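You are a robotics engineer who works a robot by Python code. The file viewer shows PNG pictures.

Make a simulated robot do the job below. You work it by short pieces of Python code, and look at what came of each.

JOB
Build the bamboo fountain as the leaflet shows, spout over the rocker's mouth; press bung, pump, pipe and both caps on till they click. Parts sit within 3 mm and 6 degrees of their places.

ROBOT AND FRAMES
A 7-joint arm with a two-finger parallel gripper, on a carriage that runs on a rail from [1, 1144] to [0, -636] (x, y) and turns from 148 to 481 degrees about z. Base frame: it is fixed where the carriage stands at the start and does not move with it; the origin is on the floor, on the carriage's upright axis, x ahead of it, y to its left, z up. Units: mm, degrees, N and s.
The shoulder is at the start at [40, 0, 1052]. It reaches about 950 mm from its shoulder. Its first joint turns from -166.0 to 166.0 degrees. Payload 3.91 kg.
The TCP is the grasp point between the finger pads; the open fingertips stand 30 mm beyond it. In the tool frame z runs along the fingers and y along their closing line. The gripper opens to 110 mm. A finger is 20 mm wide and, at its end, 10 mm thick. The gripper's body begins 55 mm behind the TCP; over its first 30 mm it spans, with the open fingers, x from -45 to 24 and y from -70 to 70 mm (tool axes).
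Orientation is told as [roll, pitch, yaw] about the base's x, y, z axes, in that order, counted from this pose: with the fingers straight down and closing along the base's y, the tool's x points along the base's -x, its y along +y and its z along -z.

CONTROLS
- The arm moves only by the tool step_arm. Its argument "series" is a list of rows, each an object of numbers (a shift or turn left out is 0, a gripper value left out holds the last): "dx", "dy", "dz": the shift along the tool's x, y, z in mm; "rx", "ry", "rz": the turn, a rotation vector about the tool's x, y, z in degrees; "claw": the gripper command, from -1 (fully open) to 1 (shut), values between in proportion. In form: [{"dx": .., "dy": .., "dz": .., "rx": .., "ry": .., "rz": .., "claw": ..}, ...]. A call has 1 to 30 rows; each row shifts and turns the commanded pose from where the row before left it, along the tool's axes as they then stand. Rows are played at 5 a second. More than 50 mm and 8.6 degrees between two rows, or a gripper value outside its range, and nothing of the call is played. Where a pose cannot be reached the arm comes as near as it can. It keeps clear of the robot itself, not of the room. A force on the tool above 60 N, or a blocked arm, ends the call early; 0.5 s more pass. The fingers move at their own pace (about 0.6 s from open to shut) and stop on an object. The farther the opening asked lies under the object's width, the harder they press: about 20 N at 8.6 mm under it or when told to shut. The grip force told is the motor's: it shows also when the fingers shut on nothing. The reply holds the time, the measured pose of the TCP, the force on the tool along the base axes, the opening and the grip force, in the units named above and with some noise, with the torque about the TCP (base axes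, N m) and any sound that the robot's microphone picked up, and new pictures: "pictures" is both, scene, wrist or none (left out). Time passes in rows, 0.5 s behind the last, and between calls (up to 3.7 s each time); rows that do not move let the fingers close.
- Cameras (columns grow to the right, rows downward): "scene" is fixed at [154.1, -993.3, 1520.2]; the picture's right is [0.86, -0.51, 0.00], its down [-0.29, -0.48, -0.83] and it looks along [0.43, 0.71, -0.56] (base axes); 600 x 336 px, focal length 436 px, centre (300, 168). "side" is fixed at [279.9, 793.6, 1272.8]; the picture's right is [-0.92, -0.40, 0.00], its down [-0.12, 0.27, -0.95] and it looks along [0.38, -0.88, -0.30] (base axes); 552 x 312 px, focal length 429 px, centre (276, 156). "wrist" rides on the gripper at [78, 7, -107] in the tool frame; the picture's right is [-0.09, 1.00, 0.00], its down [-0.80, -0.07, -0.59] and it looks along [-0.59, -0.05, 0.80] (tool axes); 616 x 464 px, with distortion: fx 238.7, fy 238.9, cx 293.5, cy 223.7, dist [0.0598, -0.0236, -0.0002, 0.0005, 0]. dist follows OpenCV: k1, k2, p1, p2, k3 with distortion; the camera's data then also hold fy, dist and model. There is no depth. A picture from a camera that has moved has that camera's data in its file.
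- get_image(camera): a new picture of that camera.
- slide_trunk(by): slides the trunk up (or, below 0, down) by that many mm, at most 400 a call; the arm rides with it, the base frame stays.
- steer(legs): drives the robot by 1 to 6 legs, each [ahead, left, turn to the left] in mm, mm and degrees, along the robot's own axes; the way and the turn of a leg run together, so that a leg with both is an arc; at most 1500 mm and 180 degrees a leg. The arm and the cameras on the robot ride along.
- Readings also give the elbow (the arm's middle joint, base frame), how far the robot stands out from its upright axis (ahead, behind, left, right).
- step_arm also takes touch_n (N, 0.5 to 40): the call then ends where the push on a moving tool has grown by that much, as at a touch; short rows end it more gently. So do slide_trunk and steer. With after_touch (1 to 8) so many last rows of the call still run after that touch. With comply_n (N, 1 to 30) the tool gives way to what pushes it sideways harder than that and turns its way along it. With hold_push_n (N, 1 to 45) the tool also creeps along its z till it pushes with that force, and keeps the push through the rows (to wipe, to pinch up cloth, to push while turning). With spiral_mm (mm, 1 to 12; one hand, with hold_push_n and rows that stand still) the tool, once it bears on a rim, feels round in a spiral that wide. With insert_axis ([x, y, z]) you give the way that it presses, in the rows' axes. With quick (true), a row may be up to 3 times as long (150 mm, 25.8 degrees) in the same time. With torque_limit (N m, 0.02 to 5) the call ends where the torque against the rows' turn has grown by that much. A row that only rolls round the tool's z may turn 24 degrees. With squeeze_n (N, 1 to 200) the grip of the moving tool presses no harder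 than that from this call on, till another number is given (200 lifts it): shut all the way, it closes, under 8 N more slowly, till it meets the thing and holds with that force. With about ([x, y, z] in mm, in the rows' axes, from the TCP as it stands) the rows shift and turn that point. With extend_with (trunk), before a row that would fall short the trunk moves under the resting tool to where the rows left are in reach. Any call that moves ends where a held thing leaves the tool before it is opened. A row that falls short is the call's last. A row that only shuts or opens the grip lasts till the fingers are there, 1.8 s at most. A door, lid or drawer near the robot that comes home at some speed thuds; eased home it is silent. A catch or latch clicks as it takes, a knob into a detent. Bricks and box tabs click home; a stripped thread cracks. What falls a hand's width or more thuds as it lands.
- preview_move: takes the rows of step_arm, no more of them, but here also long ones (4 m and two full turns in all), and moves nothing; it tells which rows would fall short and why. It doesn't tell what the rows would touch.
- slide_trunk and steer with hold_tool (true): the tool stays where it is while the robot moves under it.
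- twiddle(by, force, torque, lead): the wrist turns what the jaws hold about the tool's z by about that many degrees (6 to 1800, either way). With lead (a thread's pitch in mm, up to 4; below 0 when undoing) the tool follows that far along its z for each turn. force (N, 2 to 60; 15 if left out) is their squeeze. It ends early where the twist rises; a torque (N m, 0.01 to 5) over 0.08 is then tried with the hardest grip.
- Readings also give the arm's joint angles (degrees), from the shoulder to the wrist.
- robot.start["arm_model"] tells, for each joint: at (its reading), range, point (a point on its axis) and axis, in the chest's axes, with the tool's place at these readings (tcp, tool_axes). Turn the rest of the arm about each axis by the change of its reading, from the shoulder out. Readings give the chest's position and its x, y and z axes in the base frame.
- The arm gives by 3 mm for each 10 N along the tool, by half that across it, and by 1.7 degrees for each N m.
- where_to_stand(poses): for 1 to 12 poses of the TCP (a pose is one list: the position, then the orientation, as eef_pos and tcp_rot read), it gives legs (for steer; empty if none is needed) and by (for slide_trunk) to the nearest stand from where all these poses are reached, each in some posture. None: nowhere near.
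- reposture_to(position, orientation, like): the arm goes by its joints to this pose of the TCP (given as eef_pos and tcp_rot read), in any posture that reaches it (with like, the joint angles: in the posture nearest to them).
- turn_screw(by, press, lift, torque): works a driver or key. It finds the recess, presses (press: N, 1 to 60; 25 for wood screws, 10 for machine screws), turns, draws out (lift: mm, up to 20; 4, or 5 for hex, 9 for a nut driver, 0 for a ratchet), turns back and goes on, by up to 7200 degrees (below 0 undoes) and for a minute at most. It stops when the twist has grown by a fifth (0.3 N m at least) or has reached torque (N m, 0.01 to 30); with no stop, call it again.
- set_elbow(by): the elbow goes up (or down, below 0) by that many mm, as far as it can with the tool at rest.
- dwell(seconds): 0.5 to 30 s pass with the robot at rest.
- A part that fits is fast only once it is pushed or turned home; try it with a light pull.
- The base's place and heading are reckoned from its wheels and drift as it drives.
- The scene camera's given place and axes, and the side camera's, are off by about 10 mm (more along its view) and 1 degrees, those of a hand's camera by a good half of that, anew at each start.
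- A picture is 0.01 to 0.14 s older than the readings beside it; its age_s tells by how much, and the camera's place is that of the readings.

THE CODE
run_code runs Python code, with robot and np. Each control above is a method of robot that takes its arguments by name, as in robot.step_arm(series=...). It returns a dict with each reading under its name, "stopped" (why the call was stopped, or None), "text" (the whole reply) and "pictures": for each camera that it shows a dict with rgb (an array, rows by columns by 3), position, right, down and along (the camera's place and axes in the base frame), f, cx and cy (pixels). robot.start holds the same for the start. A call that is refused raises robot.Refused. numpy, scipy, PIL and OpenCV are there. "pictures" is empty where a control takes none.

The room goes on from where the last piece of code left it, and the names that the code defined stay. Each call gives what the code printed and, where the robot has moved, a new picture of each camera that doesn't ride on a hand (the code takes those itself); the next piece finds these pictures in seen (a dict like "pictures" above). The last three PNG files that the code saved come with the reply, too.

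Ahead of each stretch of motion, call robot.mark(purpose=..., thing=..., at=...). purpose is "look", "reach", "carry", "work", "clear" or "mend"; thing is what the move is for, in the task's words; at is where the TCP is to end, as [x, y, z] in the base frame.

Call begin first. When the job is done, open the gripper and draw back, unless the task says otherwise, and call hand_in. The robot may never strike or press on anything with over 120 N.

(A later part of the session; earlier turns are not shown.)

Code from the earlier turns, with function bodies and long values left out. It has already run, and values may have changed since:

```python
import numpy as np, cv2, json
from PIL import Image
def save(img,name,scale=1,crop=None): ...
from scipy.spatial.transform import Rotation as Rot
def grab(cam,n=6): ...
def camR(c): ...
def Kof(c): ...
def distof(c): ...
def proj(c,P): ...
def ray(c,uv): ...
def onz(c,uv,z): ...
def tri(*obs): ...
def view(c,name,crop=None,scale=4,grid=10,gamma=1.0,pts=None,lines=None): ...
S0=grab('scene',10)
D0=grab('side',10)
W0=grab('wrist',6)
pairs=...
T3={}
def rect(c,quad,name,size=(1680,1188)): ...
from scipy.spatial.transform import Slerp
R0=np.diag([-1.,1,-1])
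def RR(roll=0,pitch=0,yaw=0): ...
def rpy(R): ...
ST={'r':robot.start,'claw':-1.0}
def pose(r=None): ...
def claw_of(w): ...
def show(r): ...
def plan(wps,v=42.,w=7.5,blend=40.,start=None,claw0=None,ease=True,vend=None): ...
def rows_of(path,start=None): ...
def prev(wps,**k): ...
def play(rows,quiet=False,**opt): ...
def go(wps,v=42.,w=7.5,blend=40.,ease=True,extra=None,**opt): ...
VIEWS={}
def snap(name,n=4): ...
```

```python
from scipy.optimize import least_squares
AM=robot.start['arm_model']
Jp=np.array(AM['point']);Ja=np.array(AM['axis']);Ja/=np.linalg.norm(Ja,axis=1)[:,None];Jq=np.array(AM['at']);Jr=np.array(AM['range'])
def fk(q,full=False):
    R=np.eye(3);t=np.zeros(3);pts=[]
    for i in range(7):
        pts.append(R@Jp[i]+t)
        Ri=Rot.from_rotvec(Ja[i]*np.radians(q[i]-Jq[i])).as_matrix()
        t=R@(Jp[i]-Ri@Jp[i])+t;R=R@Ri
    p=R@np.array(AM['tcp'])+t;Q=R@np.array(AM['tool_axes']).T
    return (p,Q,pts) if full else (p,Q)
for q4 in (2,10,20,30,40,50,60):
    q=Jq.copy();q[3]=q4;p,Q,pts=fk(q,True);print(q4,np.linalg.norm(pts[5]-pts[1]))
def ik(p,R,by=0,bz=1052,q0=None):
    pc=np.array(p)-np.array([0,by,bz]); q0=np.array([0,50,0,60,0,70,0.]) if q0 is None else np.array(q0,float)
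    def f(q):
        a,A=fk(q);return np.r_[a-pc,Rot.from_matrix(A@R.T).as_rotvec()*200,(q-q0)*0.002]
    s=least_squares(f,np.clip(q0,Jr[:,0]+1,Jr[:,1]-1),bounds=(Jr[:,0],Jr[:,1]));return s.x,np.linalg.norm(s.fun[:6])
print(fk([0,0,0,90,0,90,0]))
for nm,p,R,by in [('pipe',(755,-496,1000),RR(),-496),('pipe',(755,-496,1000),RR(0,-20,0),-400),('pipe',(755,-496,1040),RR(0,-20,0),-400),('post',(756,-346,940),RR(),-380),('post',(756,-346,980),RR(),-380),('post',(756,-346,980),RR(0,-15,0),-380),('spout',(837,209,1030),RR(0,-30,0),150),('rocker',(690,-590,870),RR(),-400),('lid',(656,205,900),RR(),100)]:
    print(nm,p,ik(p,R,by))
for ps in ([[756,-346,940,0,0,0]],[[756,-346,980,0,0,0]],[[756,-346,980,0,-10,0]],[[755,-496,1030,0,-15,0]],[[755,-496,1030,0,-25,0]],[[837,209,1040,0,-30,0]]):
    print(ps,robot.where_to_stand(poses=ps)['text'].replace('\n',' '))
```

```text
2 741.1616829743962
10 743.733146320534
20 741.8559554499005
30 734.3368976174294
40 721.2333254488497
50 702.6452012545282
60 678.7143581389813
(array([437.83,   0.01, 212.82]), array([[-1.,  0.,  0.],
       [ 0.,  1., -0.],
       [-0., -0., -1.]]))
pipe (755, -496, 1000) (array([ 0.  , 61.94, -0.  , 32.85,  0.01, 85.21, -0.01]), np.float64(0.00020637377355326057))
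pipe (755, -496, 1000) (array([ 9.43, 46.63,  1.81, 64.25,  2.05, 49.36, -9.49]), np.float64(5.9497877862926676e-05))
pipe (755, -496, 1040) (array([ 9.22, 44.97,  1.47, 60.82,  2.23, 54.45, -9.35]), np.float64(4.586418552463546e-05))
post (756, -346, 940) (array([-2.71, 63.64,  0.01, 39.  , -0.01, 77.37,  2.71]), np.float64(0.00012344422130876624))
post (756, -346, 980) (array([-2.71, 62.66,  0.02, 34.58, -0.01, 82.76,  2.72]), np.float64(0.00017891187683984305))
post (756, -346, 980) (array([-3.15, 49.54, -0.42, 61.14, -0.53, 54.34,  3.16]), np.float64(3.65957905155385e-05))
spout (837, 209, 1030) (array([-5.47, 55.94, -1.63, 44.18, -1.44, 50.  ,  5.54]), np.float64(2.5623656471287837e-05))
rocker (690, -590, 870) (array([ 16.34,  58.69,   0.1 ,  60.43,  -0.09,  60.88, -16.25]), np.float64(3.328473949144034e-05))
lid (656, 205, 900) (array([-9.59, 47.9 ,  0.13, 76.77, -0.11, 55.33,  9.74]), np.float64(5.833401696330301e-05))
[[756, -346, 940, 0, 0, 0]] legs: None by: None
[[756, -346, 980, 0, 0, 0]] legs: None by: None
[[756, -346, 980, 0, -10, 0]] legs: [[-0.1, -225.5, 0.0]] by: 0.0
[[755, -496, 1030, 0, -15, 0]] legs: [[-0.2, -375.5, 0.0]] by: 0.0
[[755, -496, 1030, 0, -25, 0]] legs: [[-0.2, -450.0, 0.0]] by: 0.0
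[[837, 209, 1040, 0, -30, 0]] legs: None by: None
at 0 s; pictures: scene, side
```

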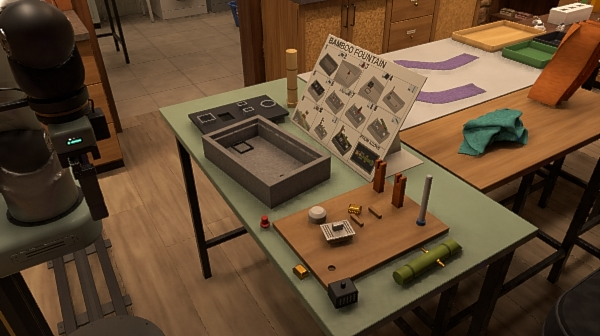

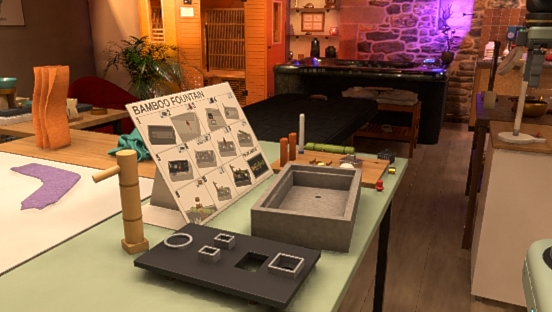

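```python
robot.mark(purpose='look',thing='leaflet, passing over the parts',at=[690,-110,1120])
r=go([((530,-370,1090),RR(0,0,0))])
c=snap('A',6)
view(c,'a.png',(60,0,616,290),3,grid=20,gamma=.8)
r=go([((690,-110,1120),RR(0,-38,0))])
c=snap('B',10)
view(c,'b.png',(100,0,520,290),4,grid=0,gamma=.9)
```

```text
stopped: None | eef_pos=[530.5, -371.4, 1091.5] tcp_rot=[0.0, 0.1, 0.0] contact_force=[-0.5, 0.8, 0.2] ft_torque=[0.03, -0.02, 0.01] grip_width=110.2 grip_force=0.0 joint angles=[55.8, 39.9, 34.1, 66.0, -21.4, 80.1, -24.4] robot x, y, heading=[2.0, -0.5, -0.1]
   > joints allow a turn about the tool's z of: [220.0, -160.0]
stopped: None | eef_pos=[687.6, -109.4, 1120.7] tcp_rot=[0.1, -38.0, -0.1] contact_force=[-0.6, -0.3, 0.2] ft_torque=[-0.03, -0.01, -0.01] grip_width=110.2 grip_force=0.0 joint angles=[38.6, 27.6, 37.2, 88.9, -19.3, 31.5, 2.9] robot x, y, heading=[2.0, -0.5, -0.1]
   > joints allow a turn about the tool's z of: [220.0, -200.0]
at 5 s; pictures: scene, side, a.png, b.png
```

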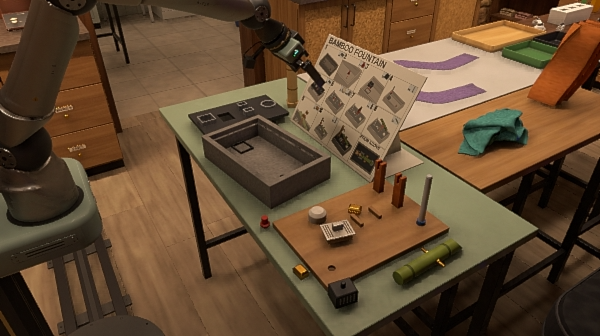

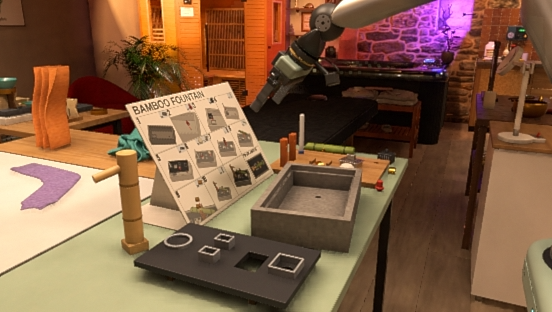

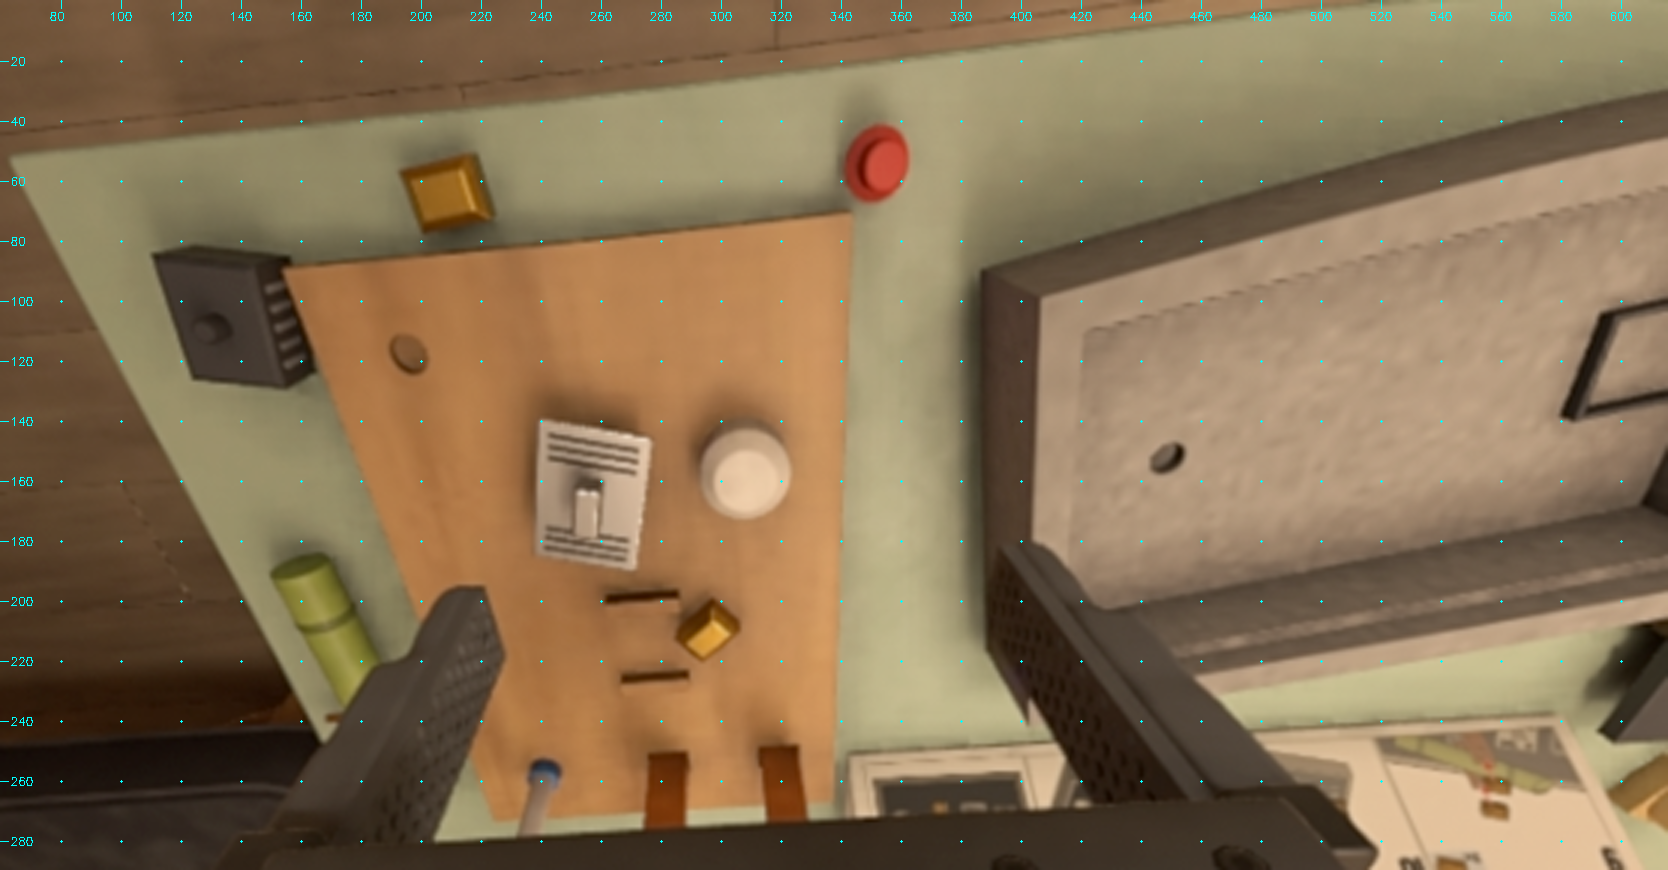

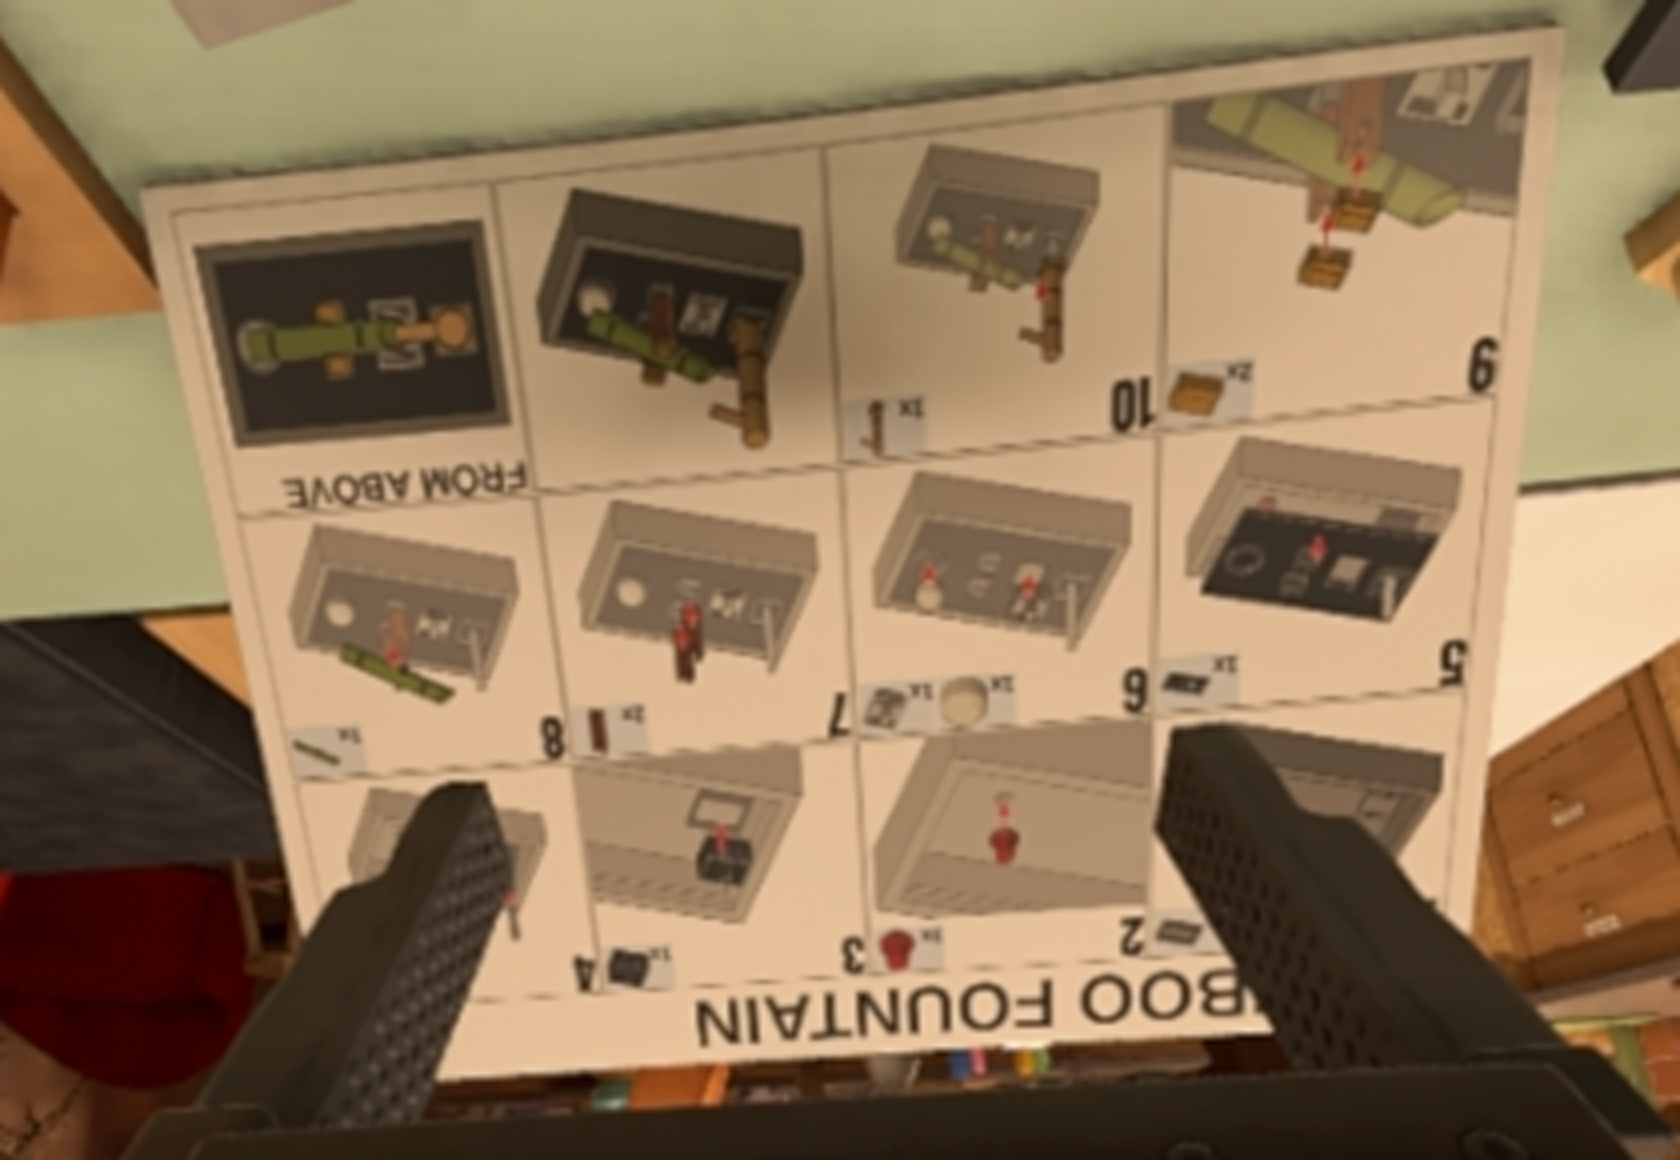

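```python
c=grab('wrist',16)
im=c['rgb'][::-1,::-1]
H,W=im.shape[:2]
def crop_rot(x0,y0,x1,y1,s):
    a=c['rgb'][y0:y1,x0:x1][::-1,::-1].astype(np.float32)
    a=cv2.resize(a,None,fx=s,fy=s,interpolation=cv2.INTER_LANCZOS4)
    b=cv2.GaussianBlur(a,(0,0),s*1.0); a=np.clip(a+(a-b)*0.9,0,255)
    return (255*(a/255)**.8).astype(np.uint8)
Image.fromarray(crop_rot(140,35,315,135,9)).save('a.png')
Image.fromarray(crop_rot(305,10,490,120,9)).save('b.png')
Image.fromarray(crop_rot(165,105,390,255,7)).save('c.png')
```

```text
at 5 s; pictures: a.png, b.png, c.png
```

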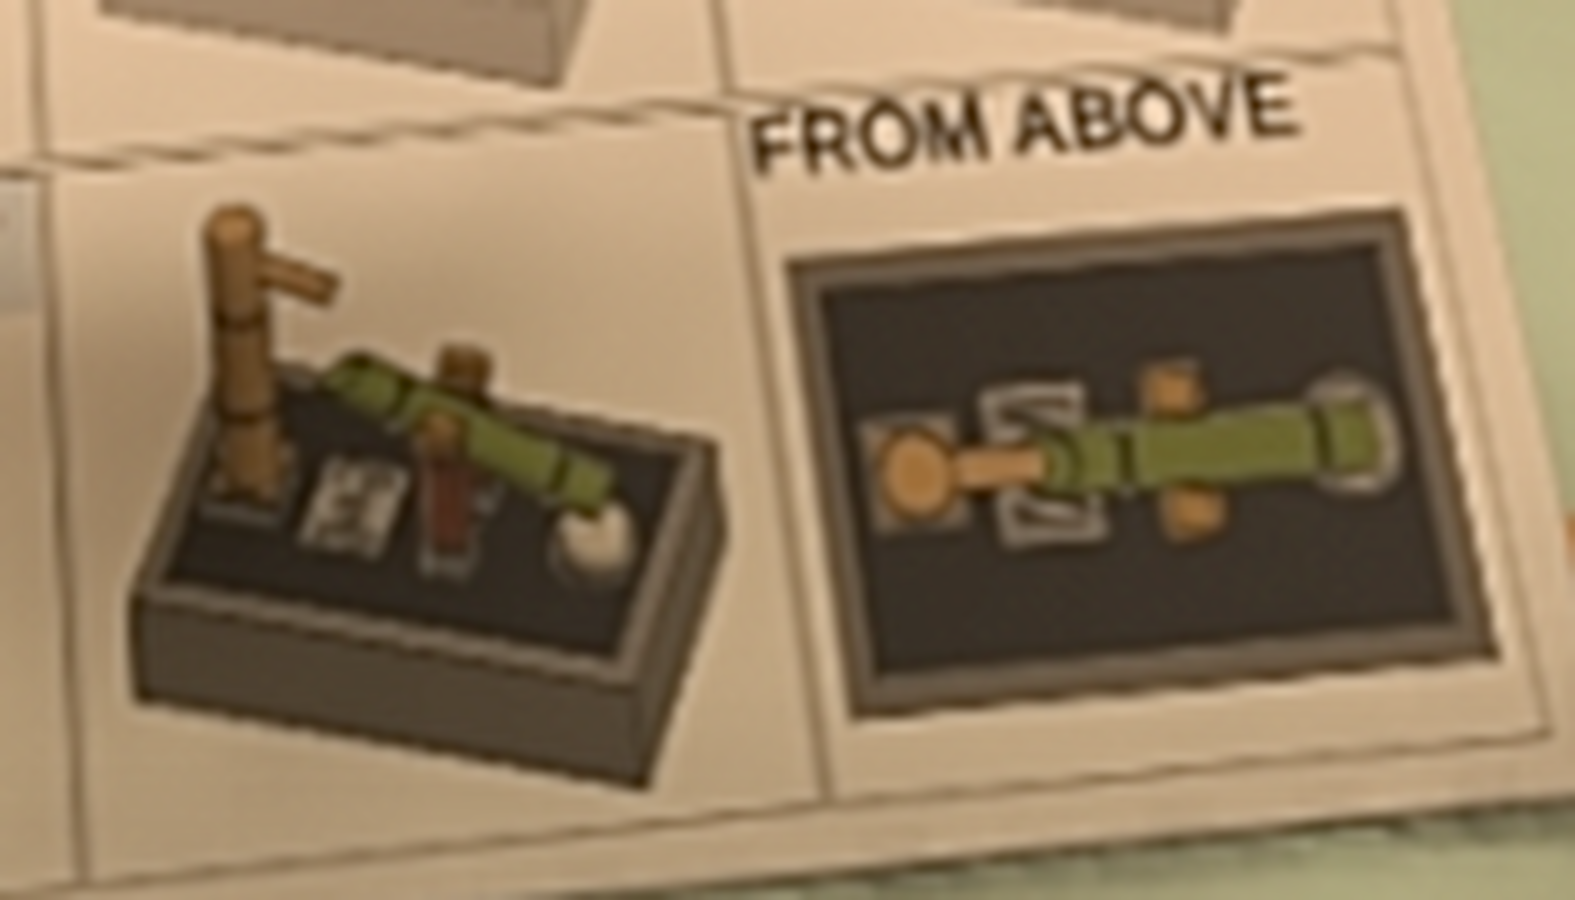

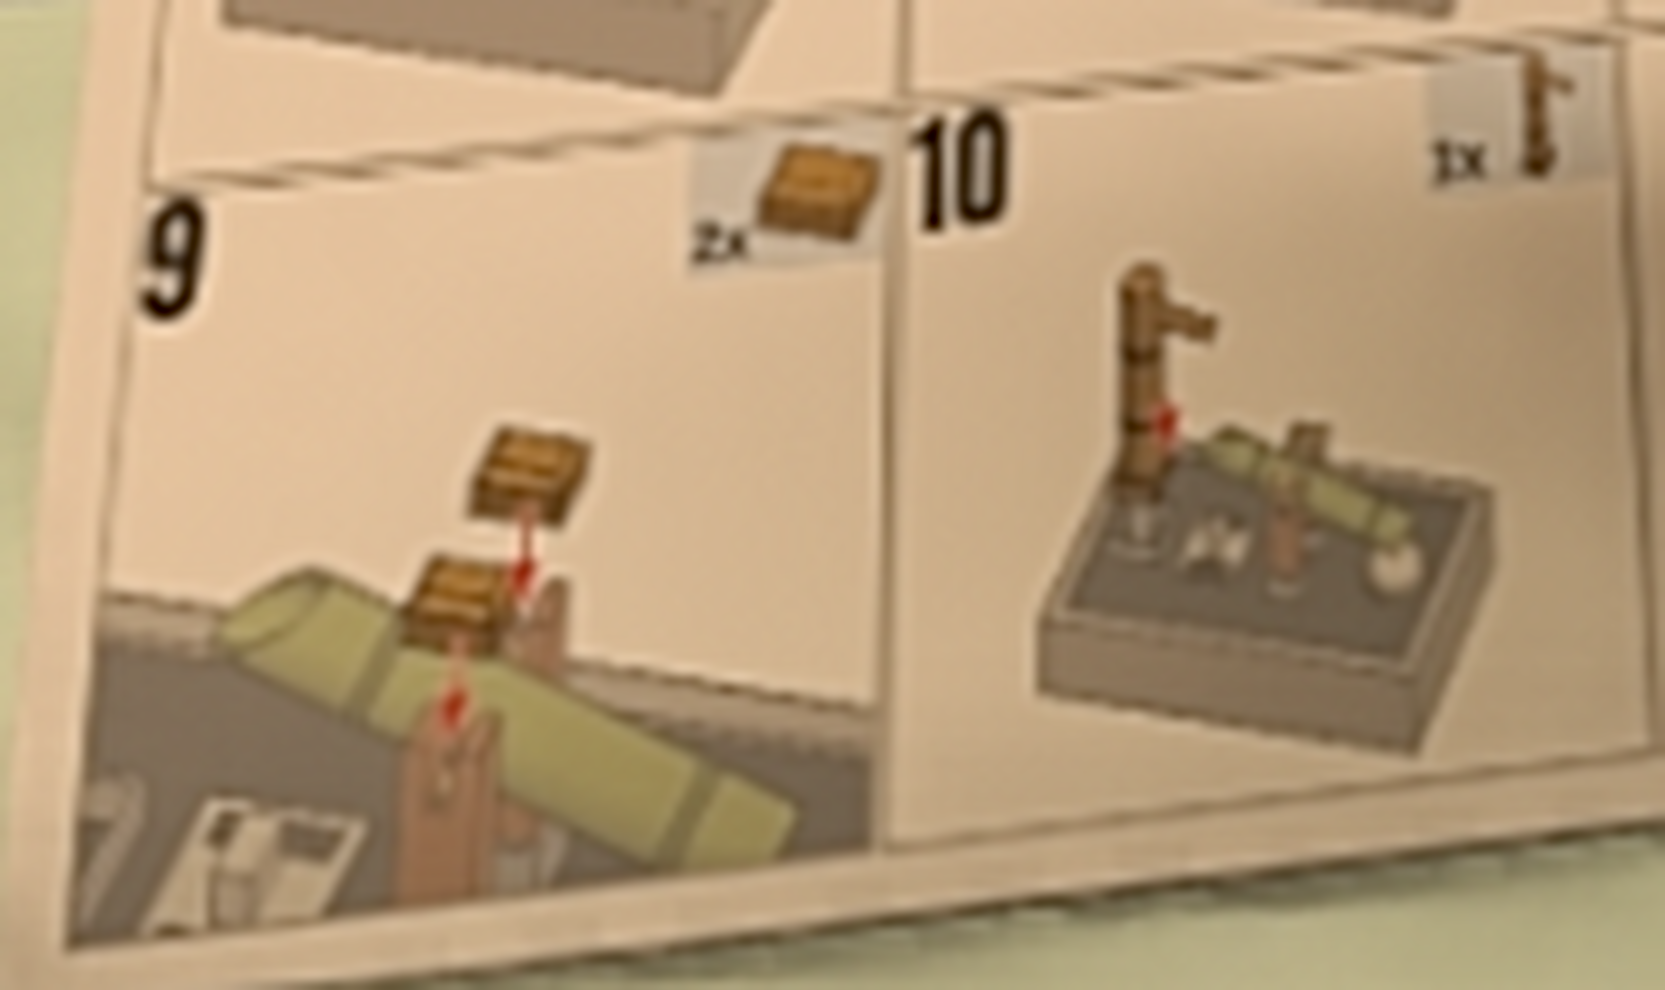

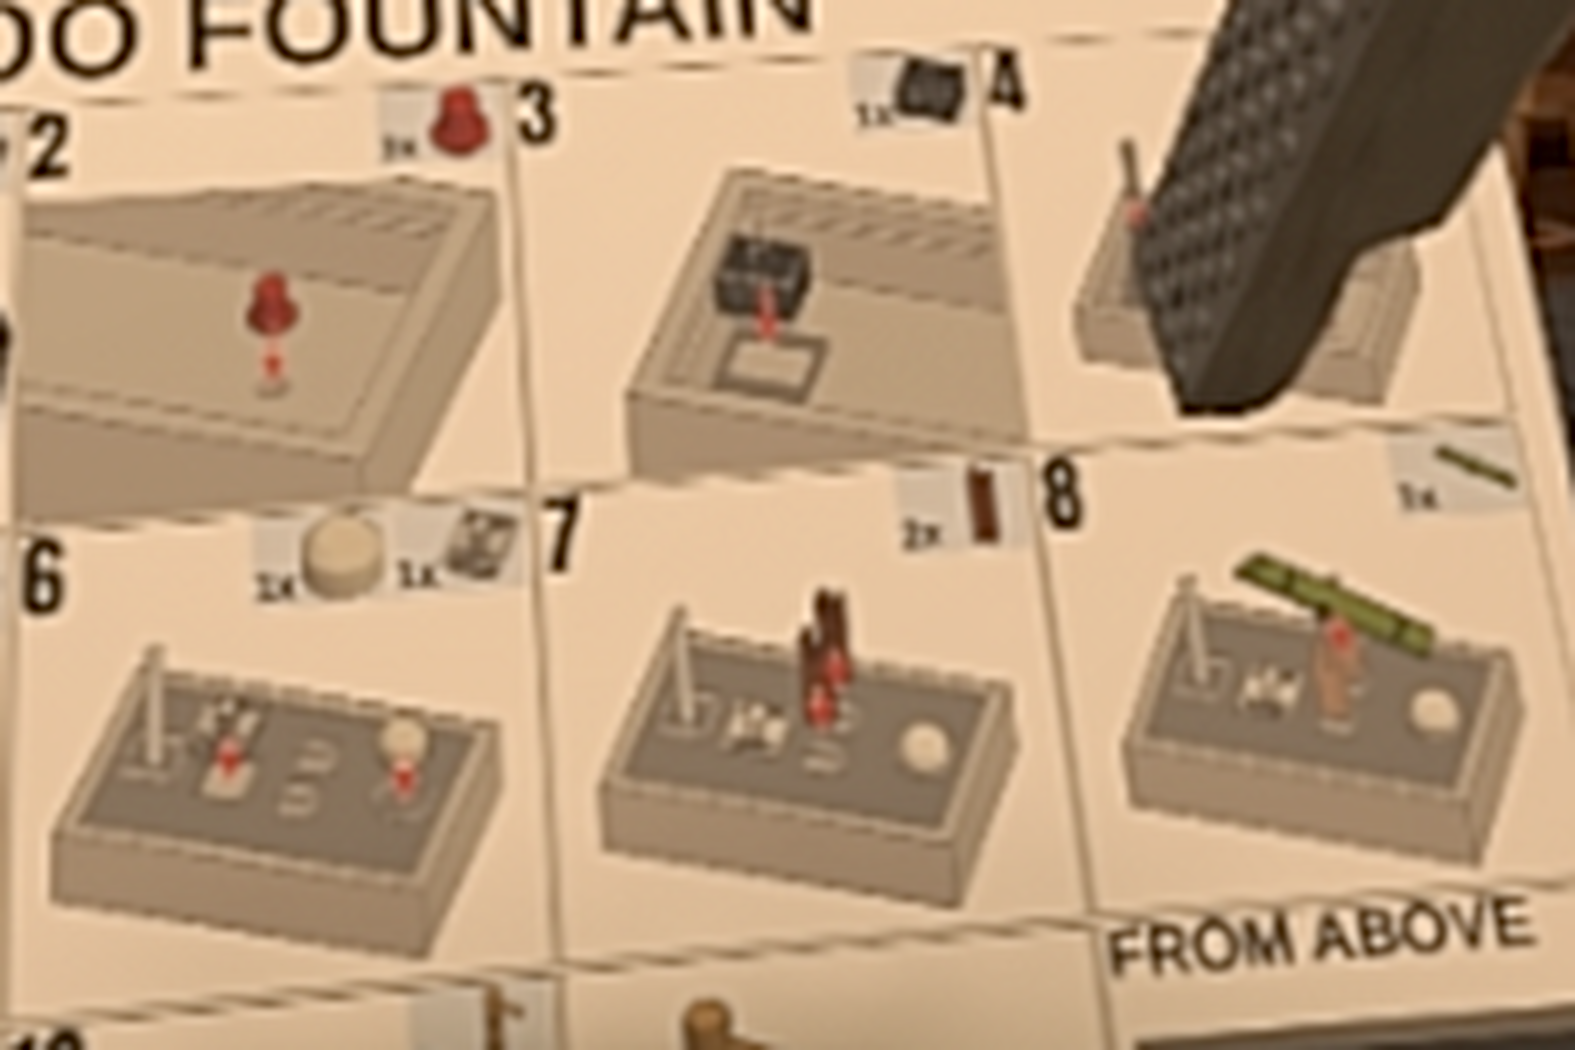

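```python
for k,c in VIEWS.items():
    print(k,c['R'].T@(c['position']-c['tcp']), Rot.from_matrix(camR(c)@c['R']).as_rotvec(degrees=True))
for i in range(4):
    r=robot.get_image(camera='wrist'); p=r['pictures']['wrist']; print(p['position'],p['along'],[k for k in r.keys()])
r=ST['r'];p,Q=fk(r['joint angles']);print(np.array(r['chest axes']).T@p+r['chest position'],r['eef_pos'],rpy(Q),r['chest position'],r['chest axes'])
view(VIEWS['A'],'a.png',(150,170,250,290),10,grid=10,gamma=.6)
view(VIEWS['A'],'b.png',(370,165,490,285),10,grid=10,gamma=.6)
view(VIEWS['B'],'c.png',(100,150,520,300),4,grid=10,gamma=.5)
```

```text
W0 [  76.7    5.4 -109.4] [ 27.67  30.2  -91.54]
A [  77.09    7.4  -106.57] [ 27.6   30.18 -91.55]
B [  76.78    6.57 -106.55] [ 27.63  30.11 -91.5 ]
[ 561.5 -102.8 1157.4] [ 0.96 -0.05 -0.27] ['stopped', 'text', 'taken', 'pictures']
[ 561.5 -102.8 1157.4] [ 0.96 -0.05 -0.27] ['stopped', 'text', 'taken', 'pictures']
[ 561.5 -102.8 1157.4] [ 0.96 -0.05 -0.27] ['stopped', 'text', 'taken', 'pictures']
[ 561.5 -102.8 1157.4] [ 0.96 -0.05 -0.27] ['stopped', 'text', 'taken', 'pictures']
[ 689.21 -110.28 1120.64] [687.6, -109.4, 1120.7] [  0.03 -37.92  -0.02] [0.7, -0.3, 1052.4] [[1.0, 0.0, 0.0001], [0.0, 1.0, 0.0], [-0.0001, 0.0, 1.0]]
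at 5 s; pictures: a.png, b.png, c.png
```

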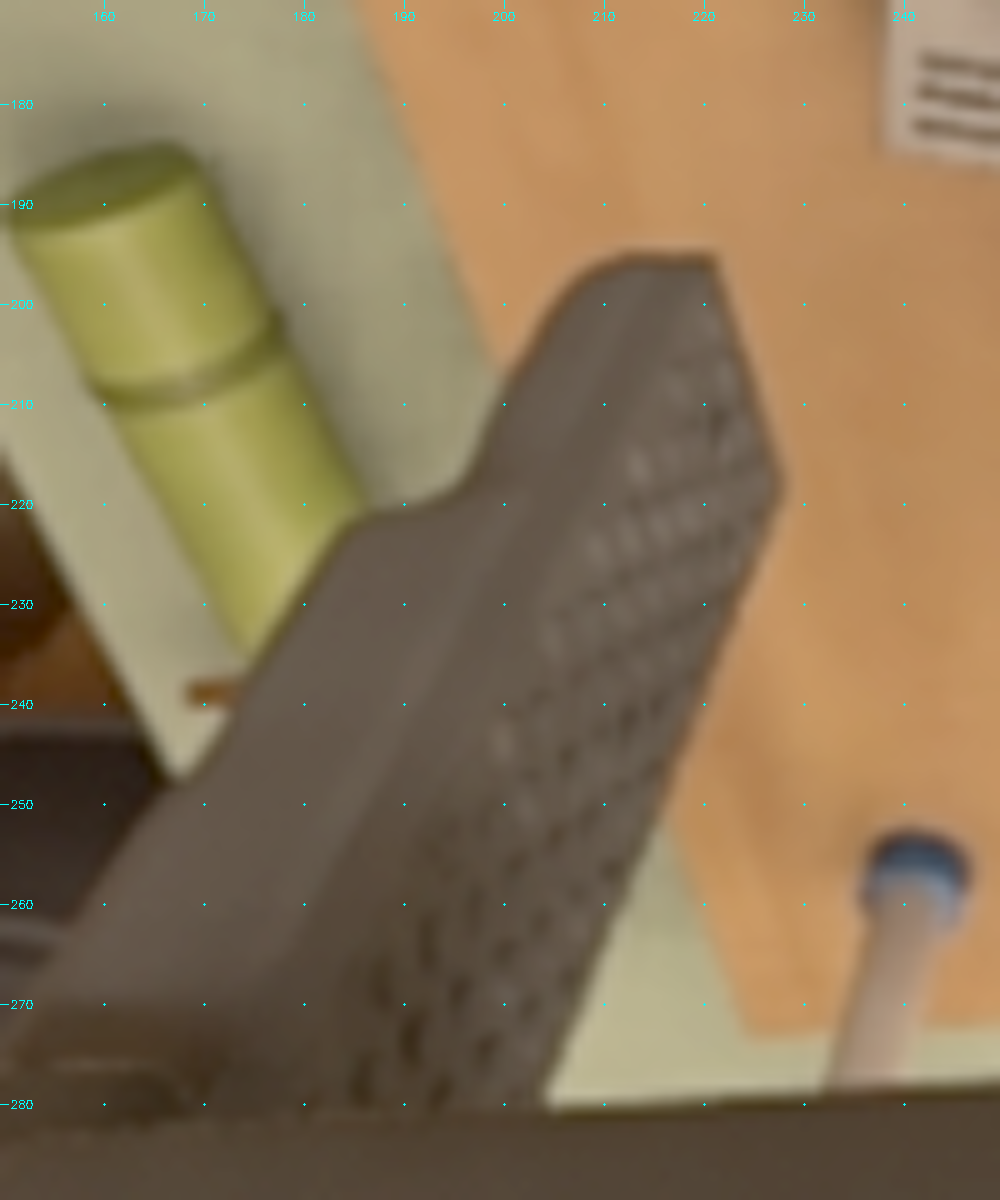

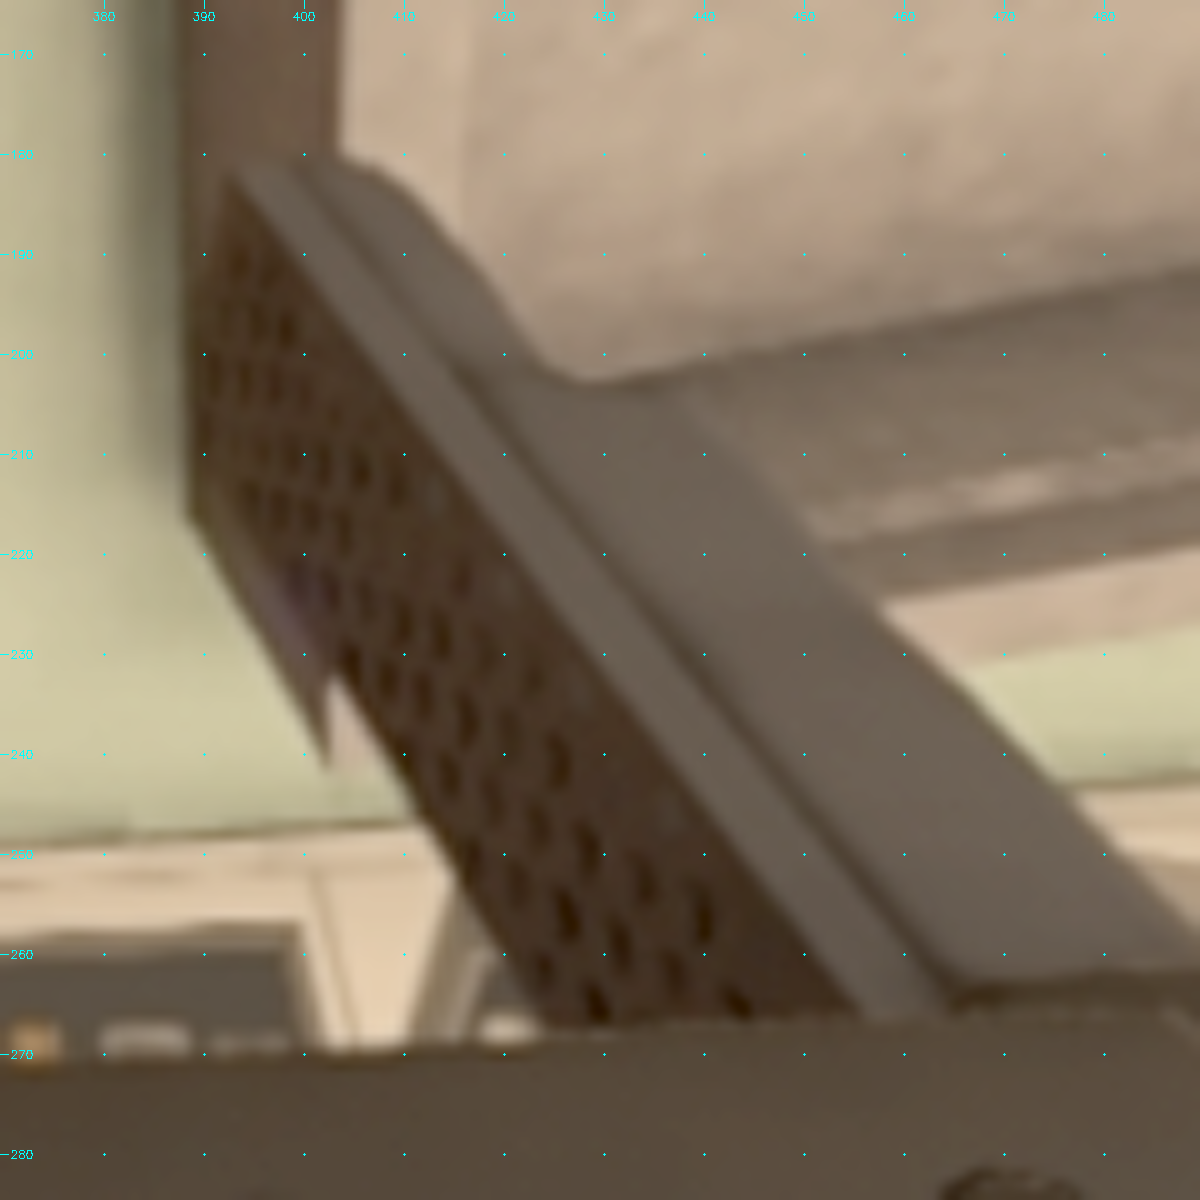

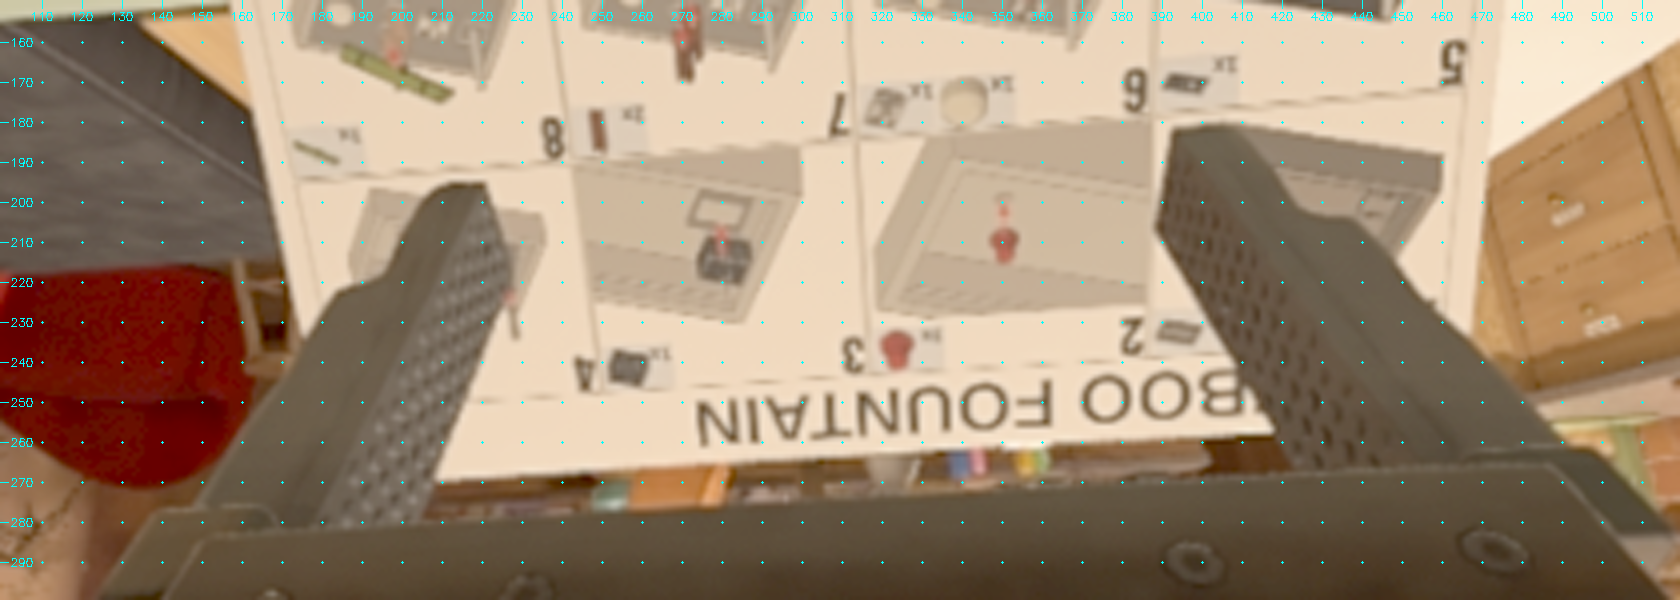

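```python
MR=camR(W0)@np.array(AM['tool_axes']).T   # tool->cam (nominal)
u,s,vt=np.linalg.svd(MR);MR=u@vt
MT=np.array([77.6,6.7,-107.2])
def tcp_from_cam(c):
    R=camR(c).T@MR; return np.array(c['position'])-R@MT,R
for k,c in VIEWS.items():
    p,R=tcp_from_cam(c);print(k,p,rpy(R),c['tcp']);c['tcp'],c['R']=p,R
def pose(r=None):
    return tcp_from_cam(robot.get_image(camera='wrist')['pictures']['wrist'])
c=VIEWS['B']
F=np.array([[10,-55.1,30],[-10,-55.1,30],[10,55.1,30],[-10,55.1,30],[10,55.1,-30],[-10,55.1,-30],[10,-55.1,-30],[-10,-55.1,-30]])
print(proj(c,c['tcp']+F@c['R'].T))
view(VIEWS['A'],'a.png',(100,30,380,290),5,gamma=.8)
view(VIEWS['A'],'b.png',(330,20,616,290),5,gamma=.8)
view(VIEWS['B'],'c.png',(90,0,530,150),4,gamma=.8)
```

```text
W0 [ 141.79 -413.8  1174.19] [0.   0.01 0.  ] [ 140.9 -412.5 1172. ]
A [ 530.91 -370.76 1090.79] [-0.03  0.16 -0.01] [ 530.5 -371.4 1091.5]
B [ 688.6  -109.42 1120.51] [  0.06 -37.92  -0.01] [ 687.6 -109.4 1120.7]
[[206.35 187.34]
 [215.37 213.28]
 [381.89 172.93]
 [377.79 200.96]
 [425.52 235.02]
 [415.26 268.65]
 [165.73 252.57]
 [182.44 282.69]]
at 5 s; pictures: a.png, b.png, c.png
```

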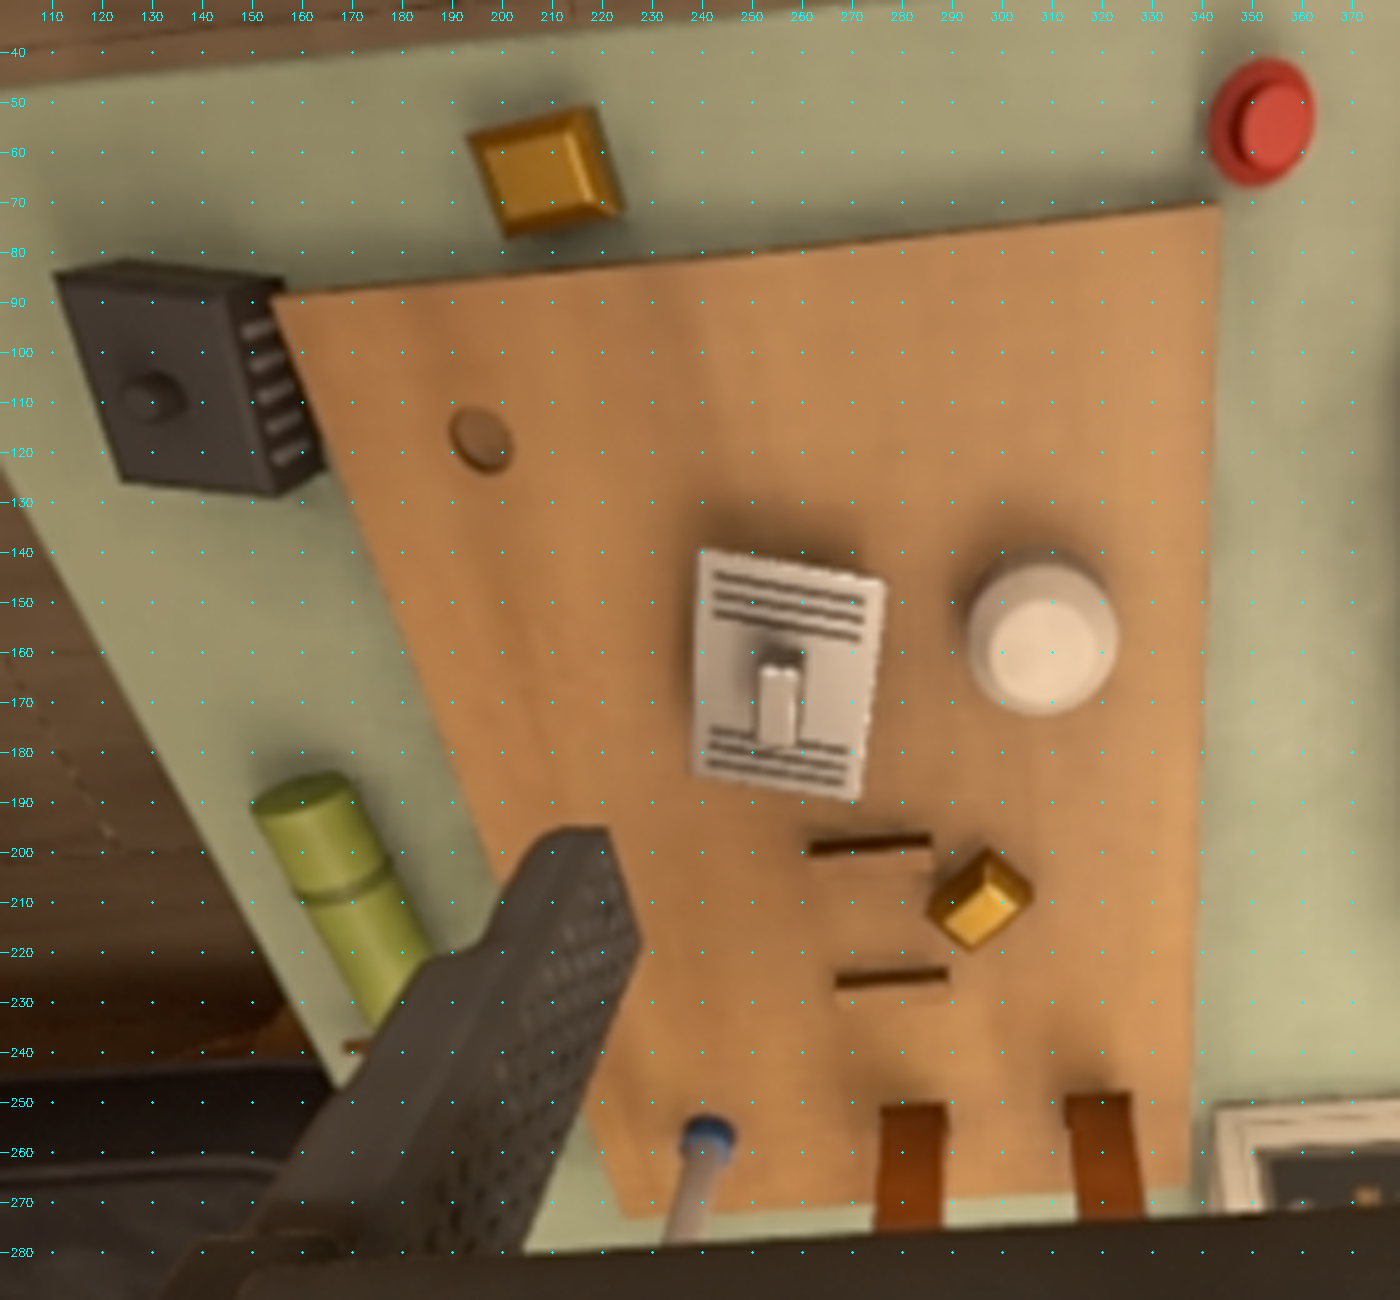

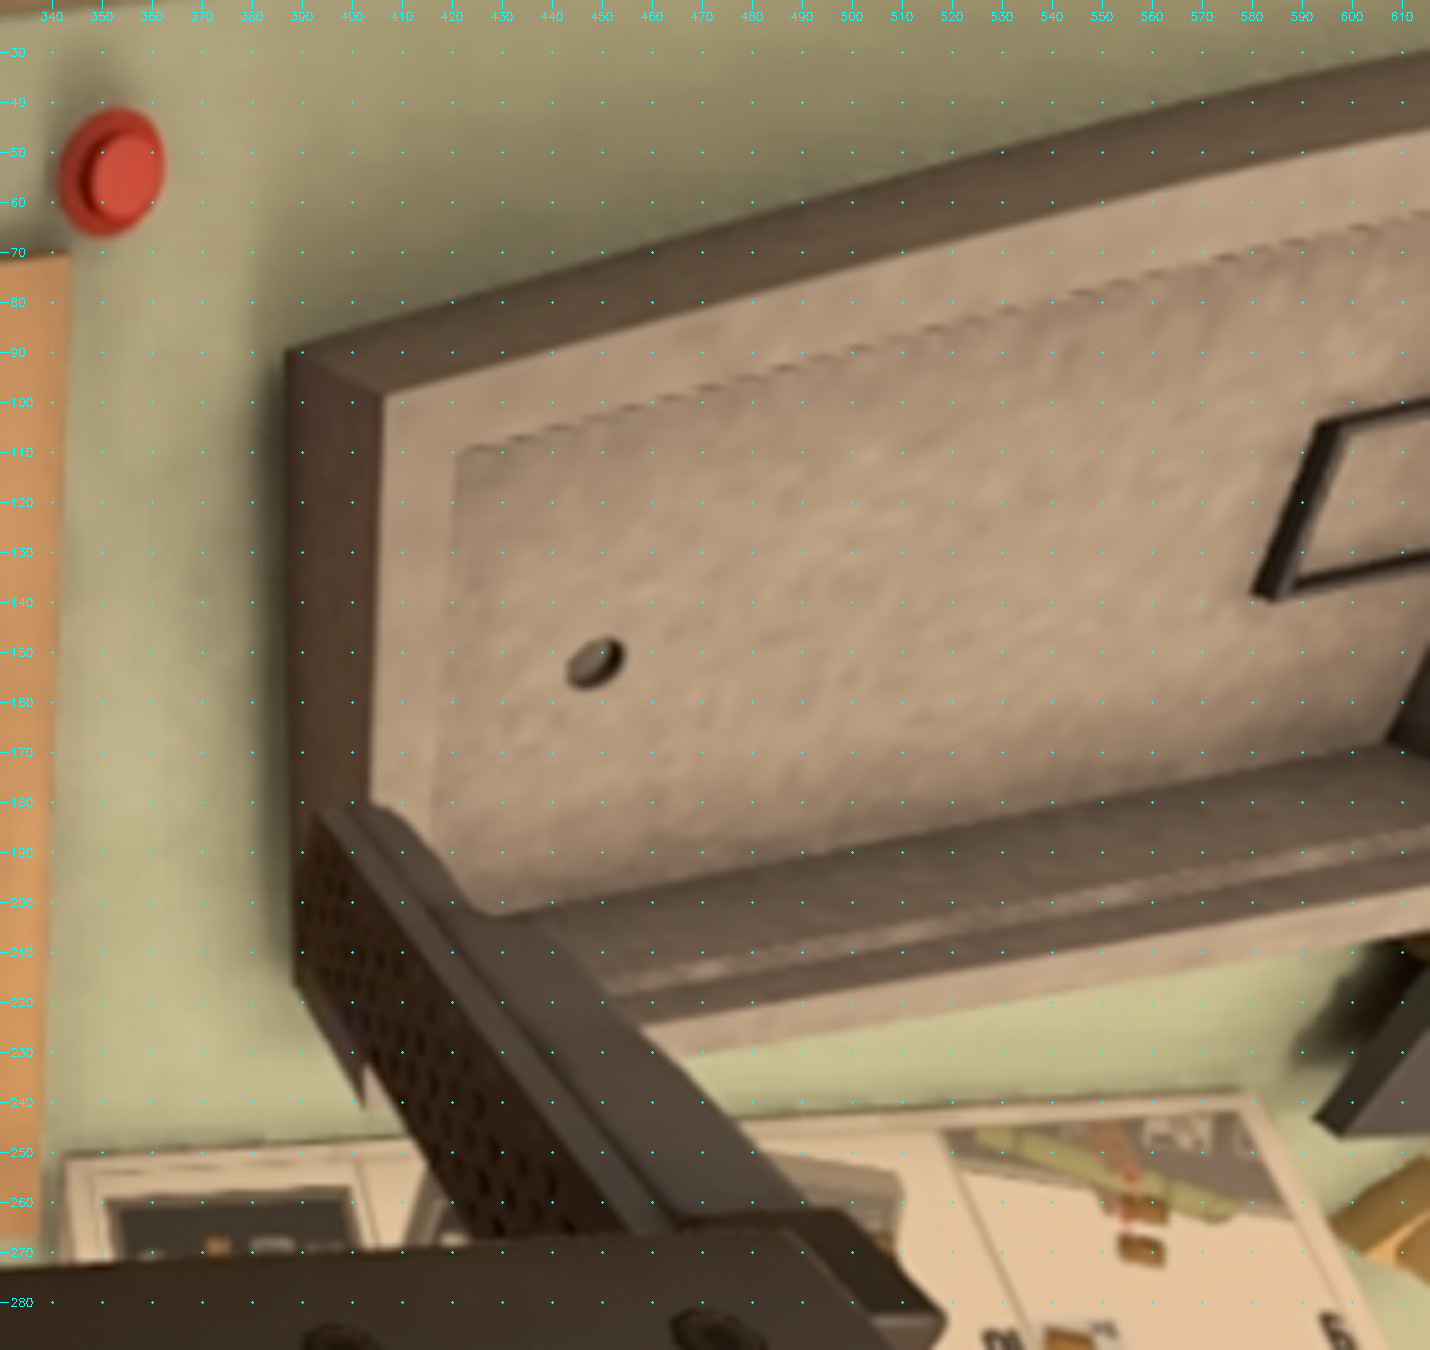

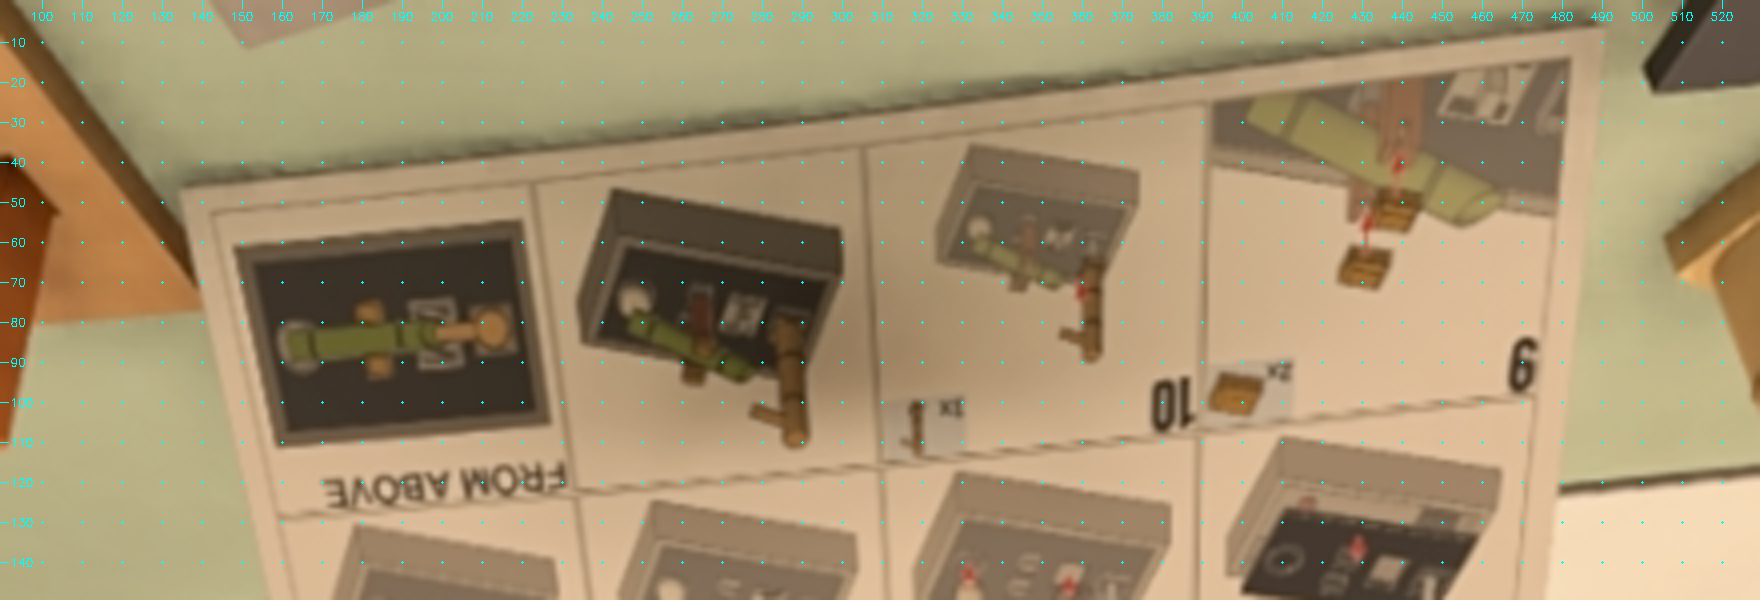

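```python
view(W0,'a.png',(205,225,385,285),9,gamma=.8)
view(W0,'b.png',(480,215,616,360),8,gamma=.7)
view(S0,'c.png',(270,20,440,190),7,gamma=.8)
```

```text
at 5 s; pictures: a.png, b.png, c.png
```

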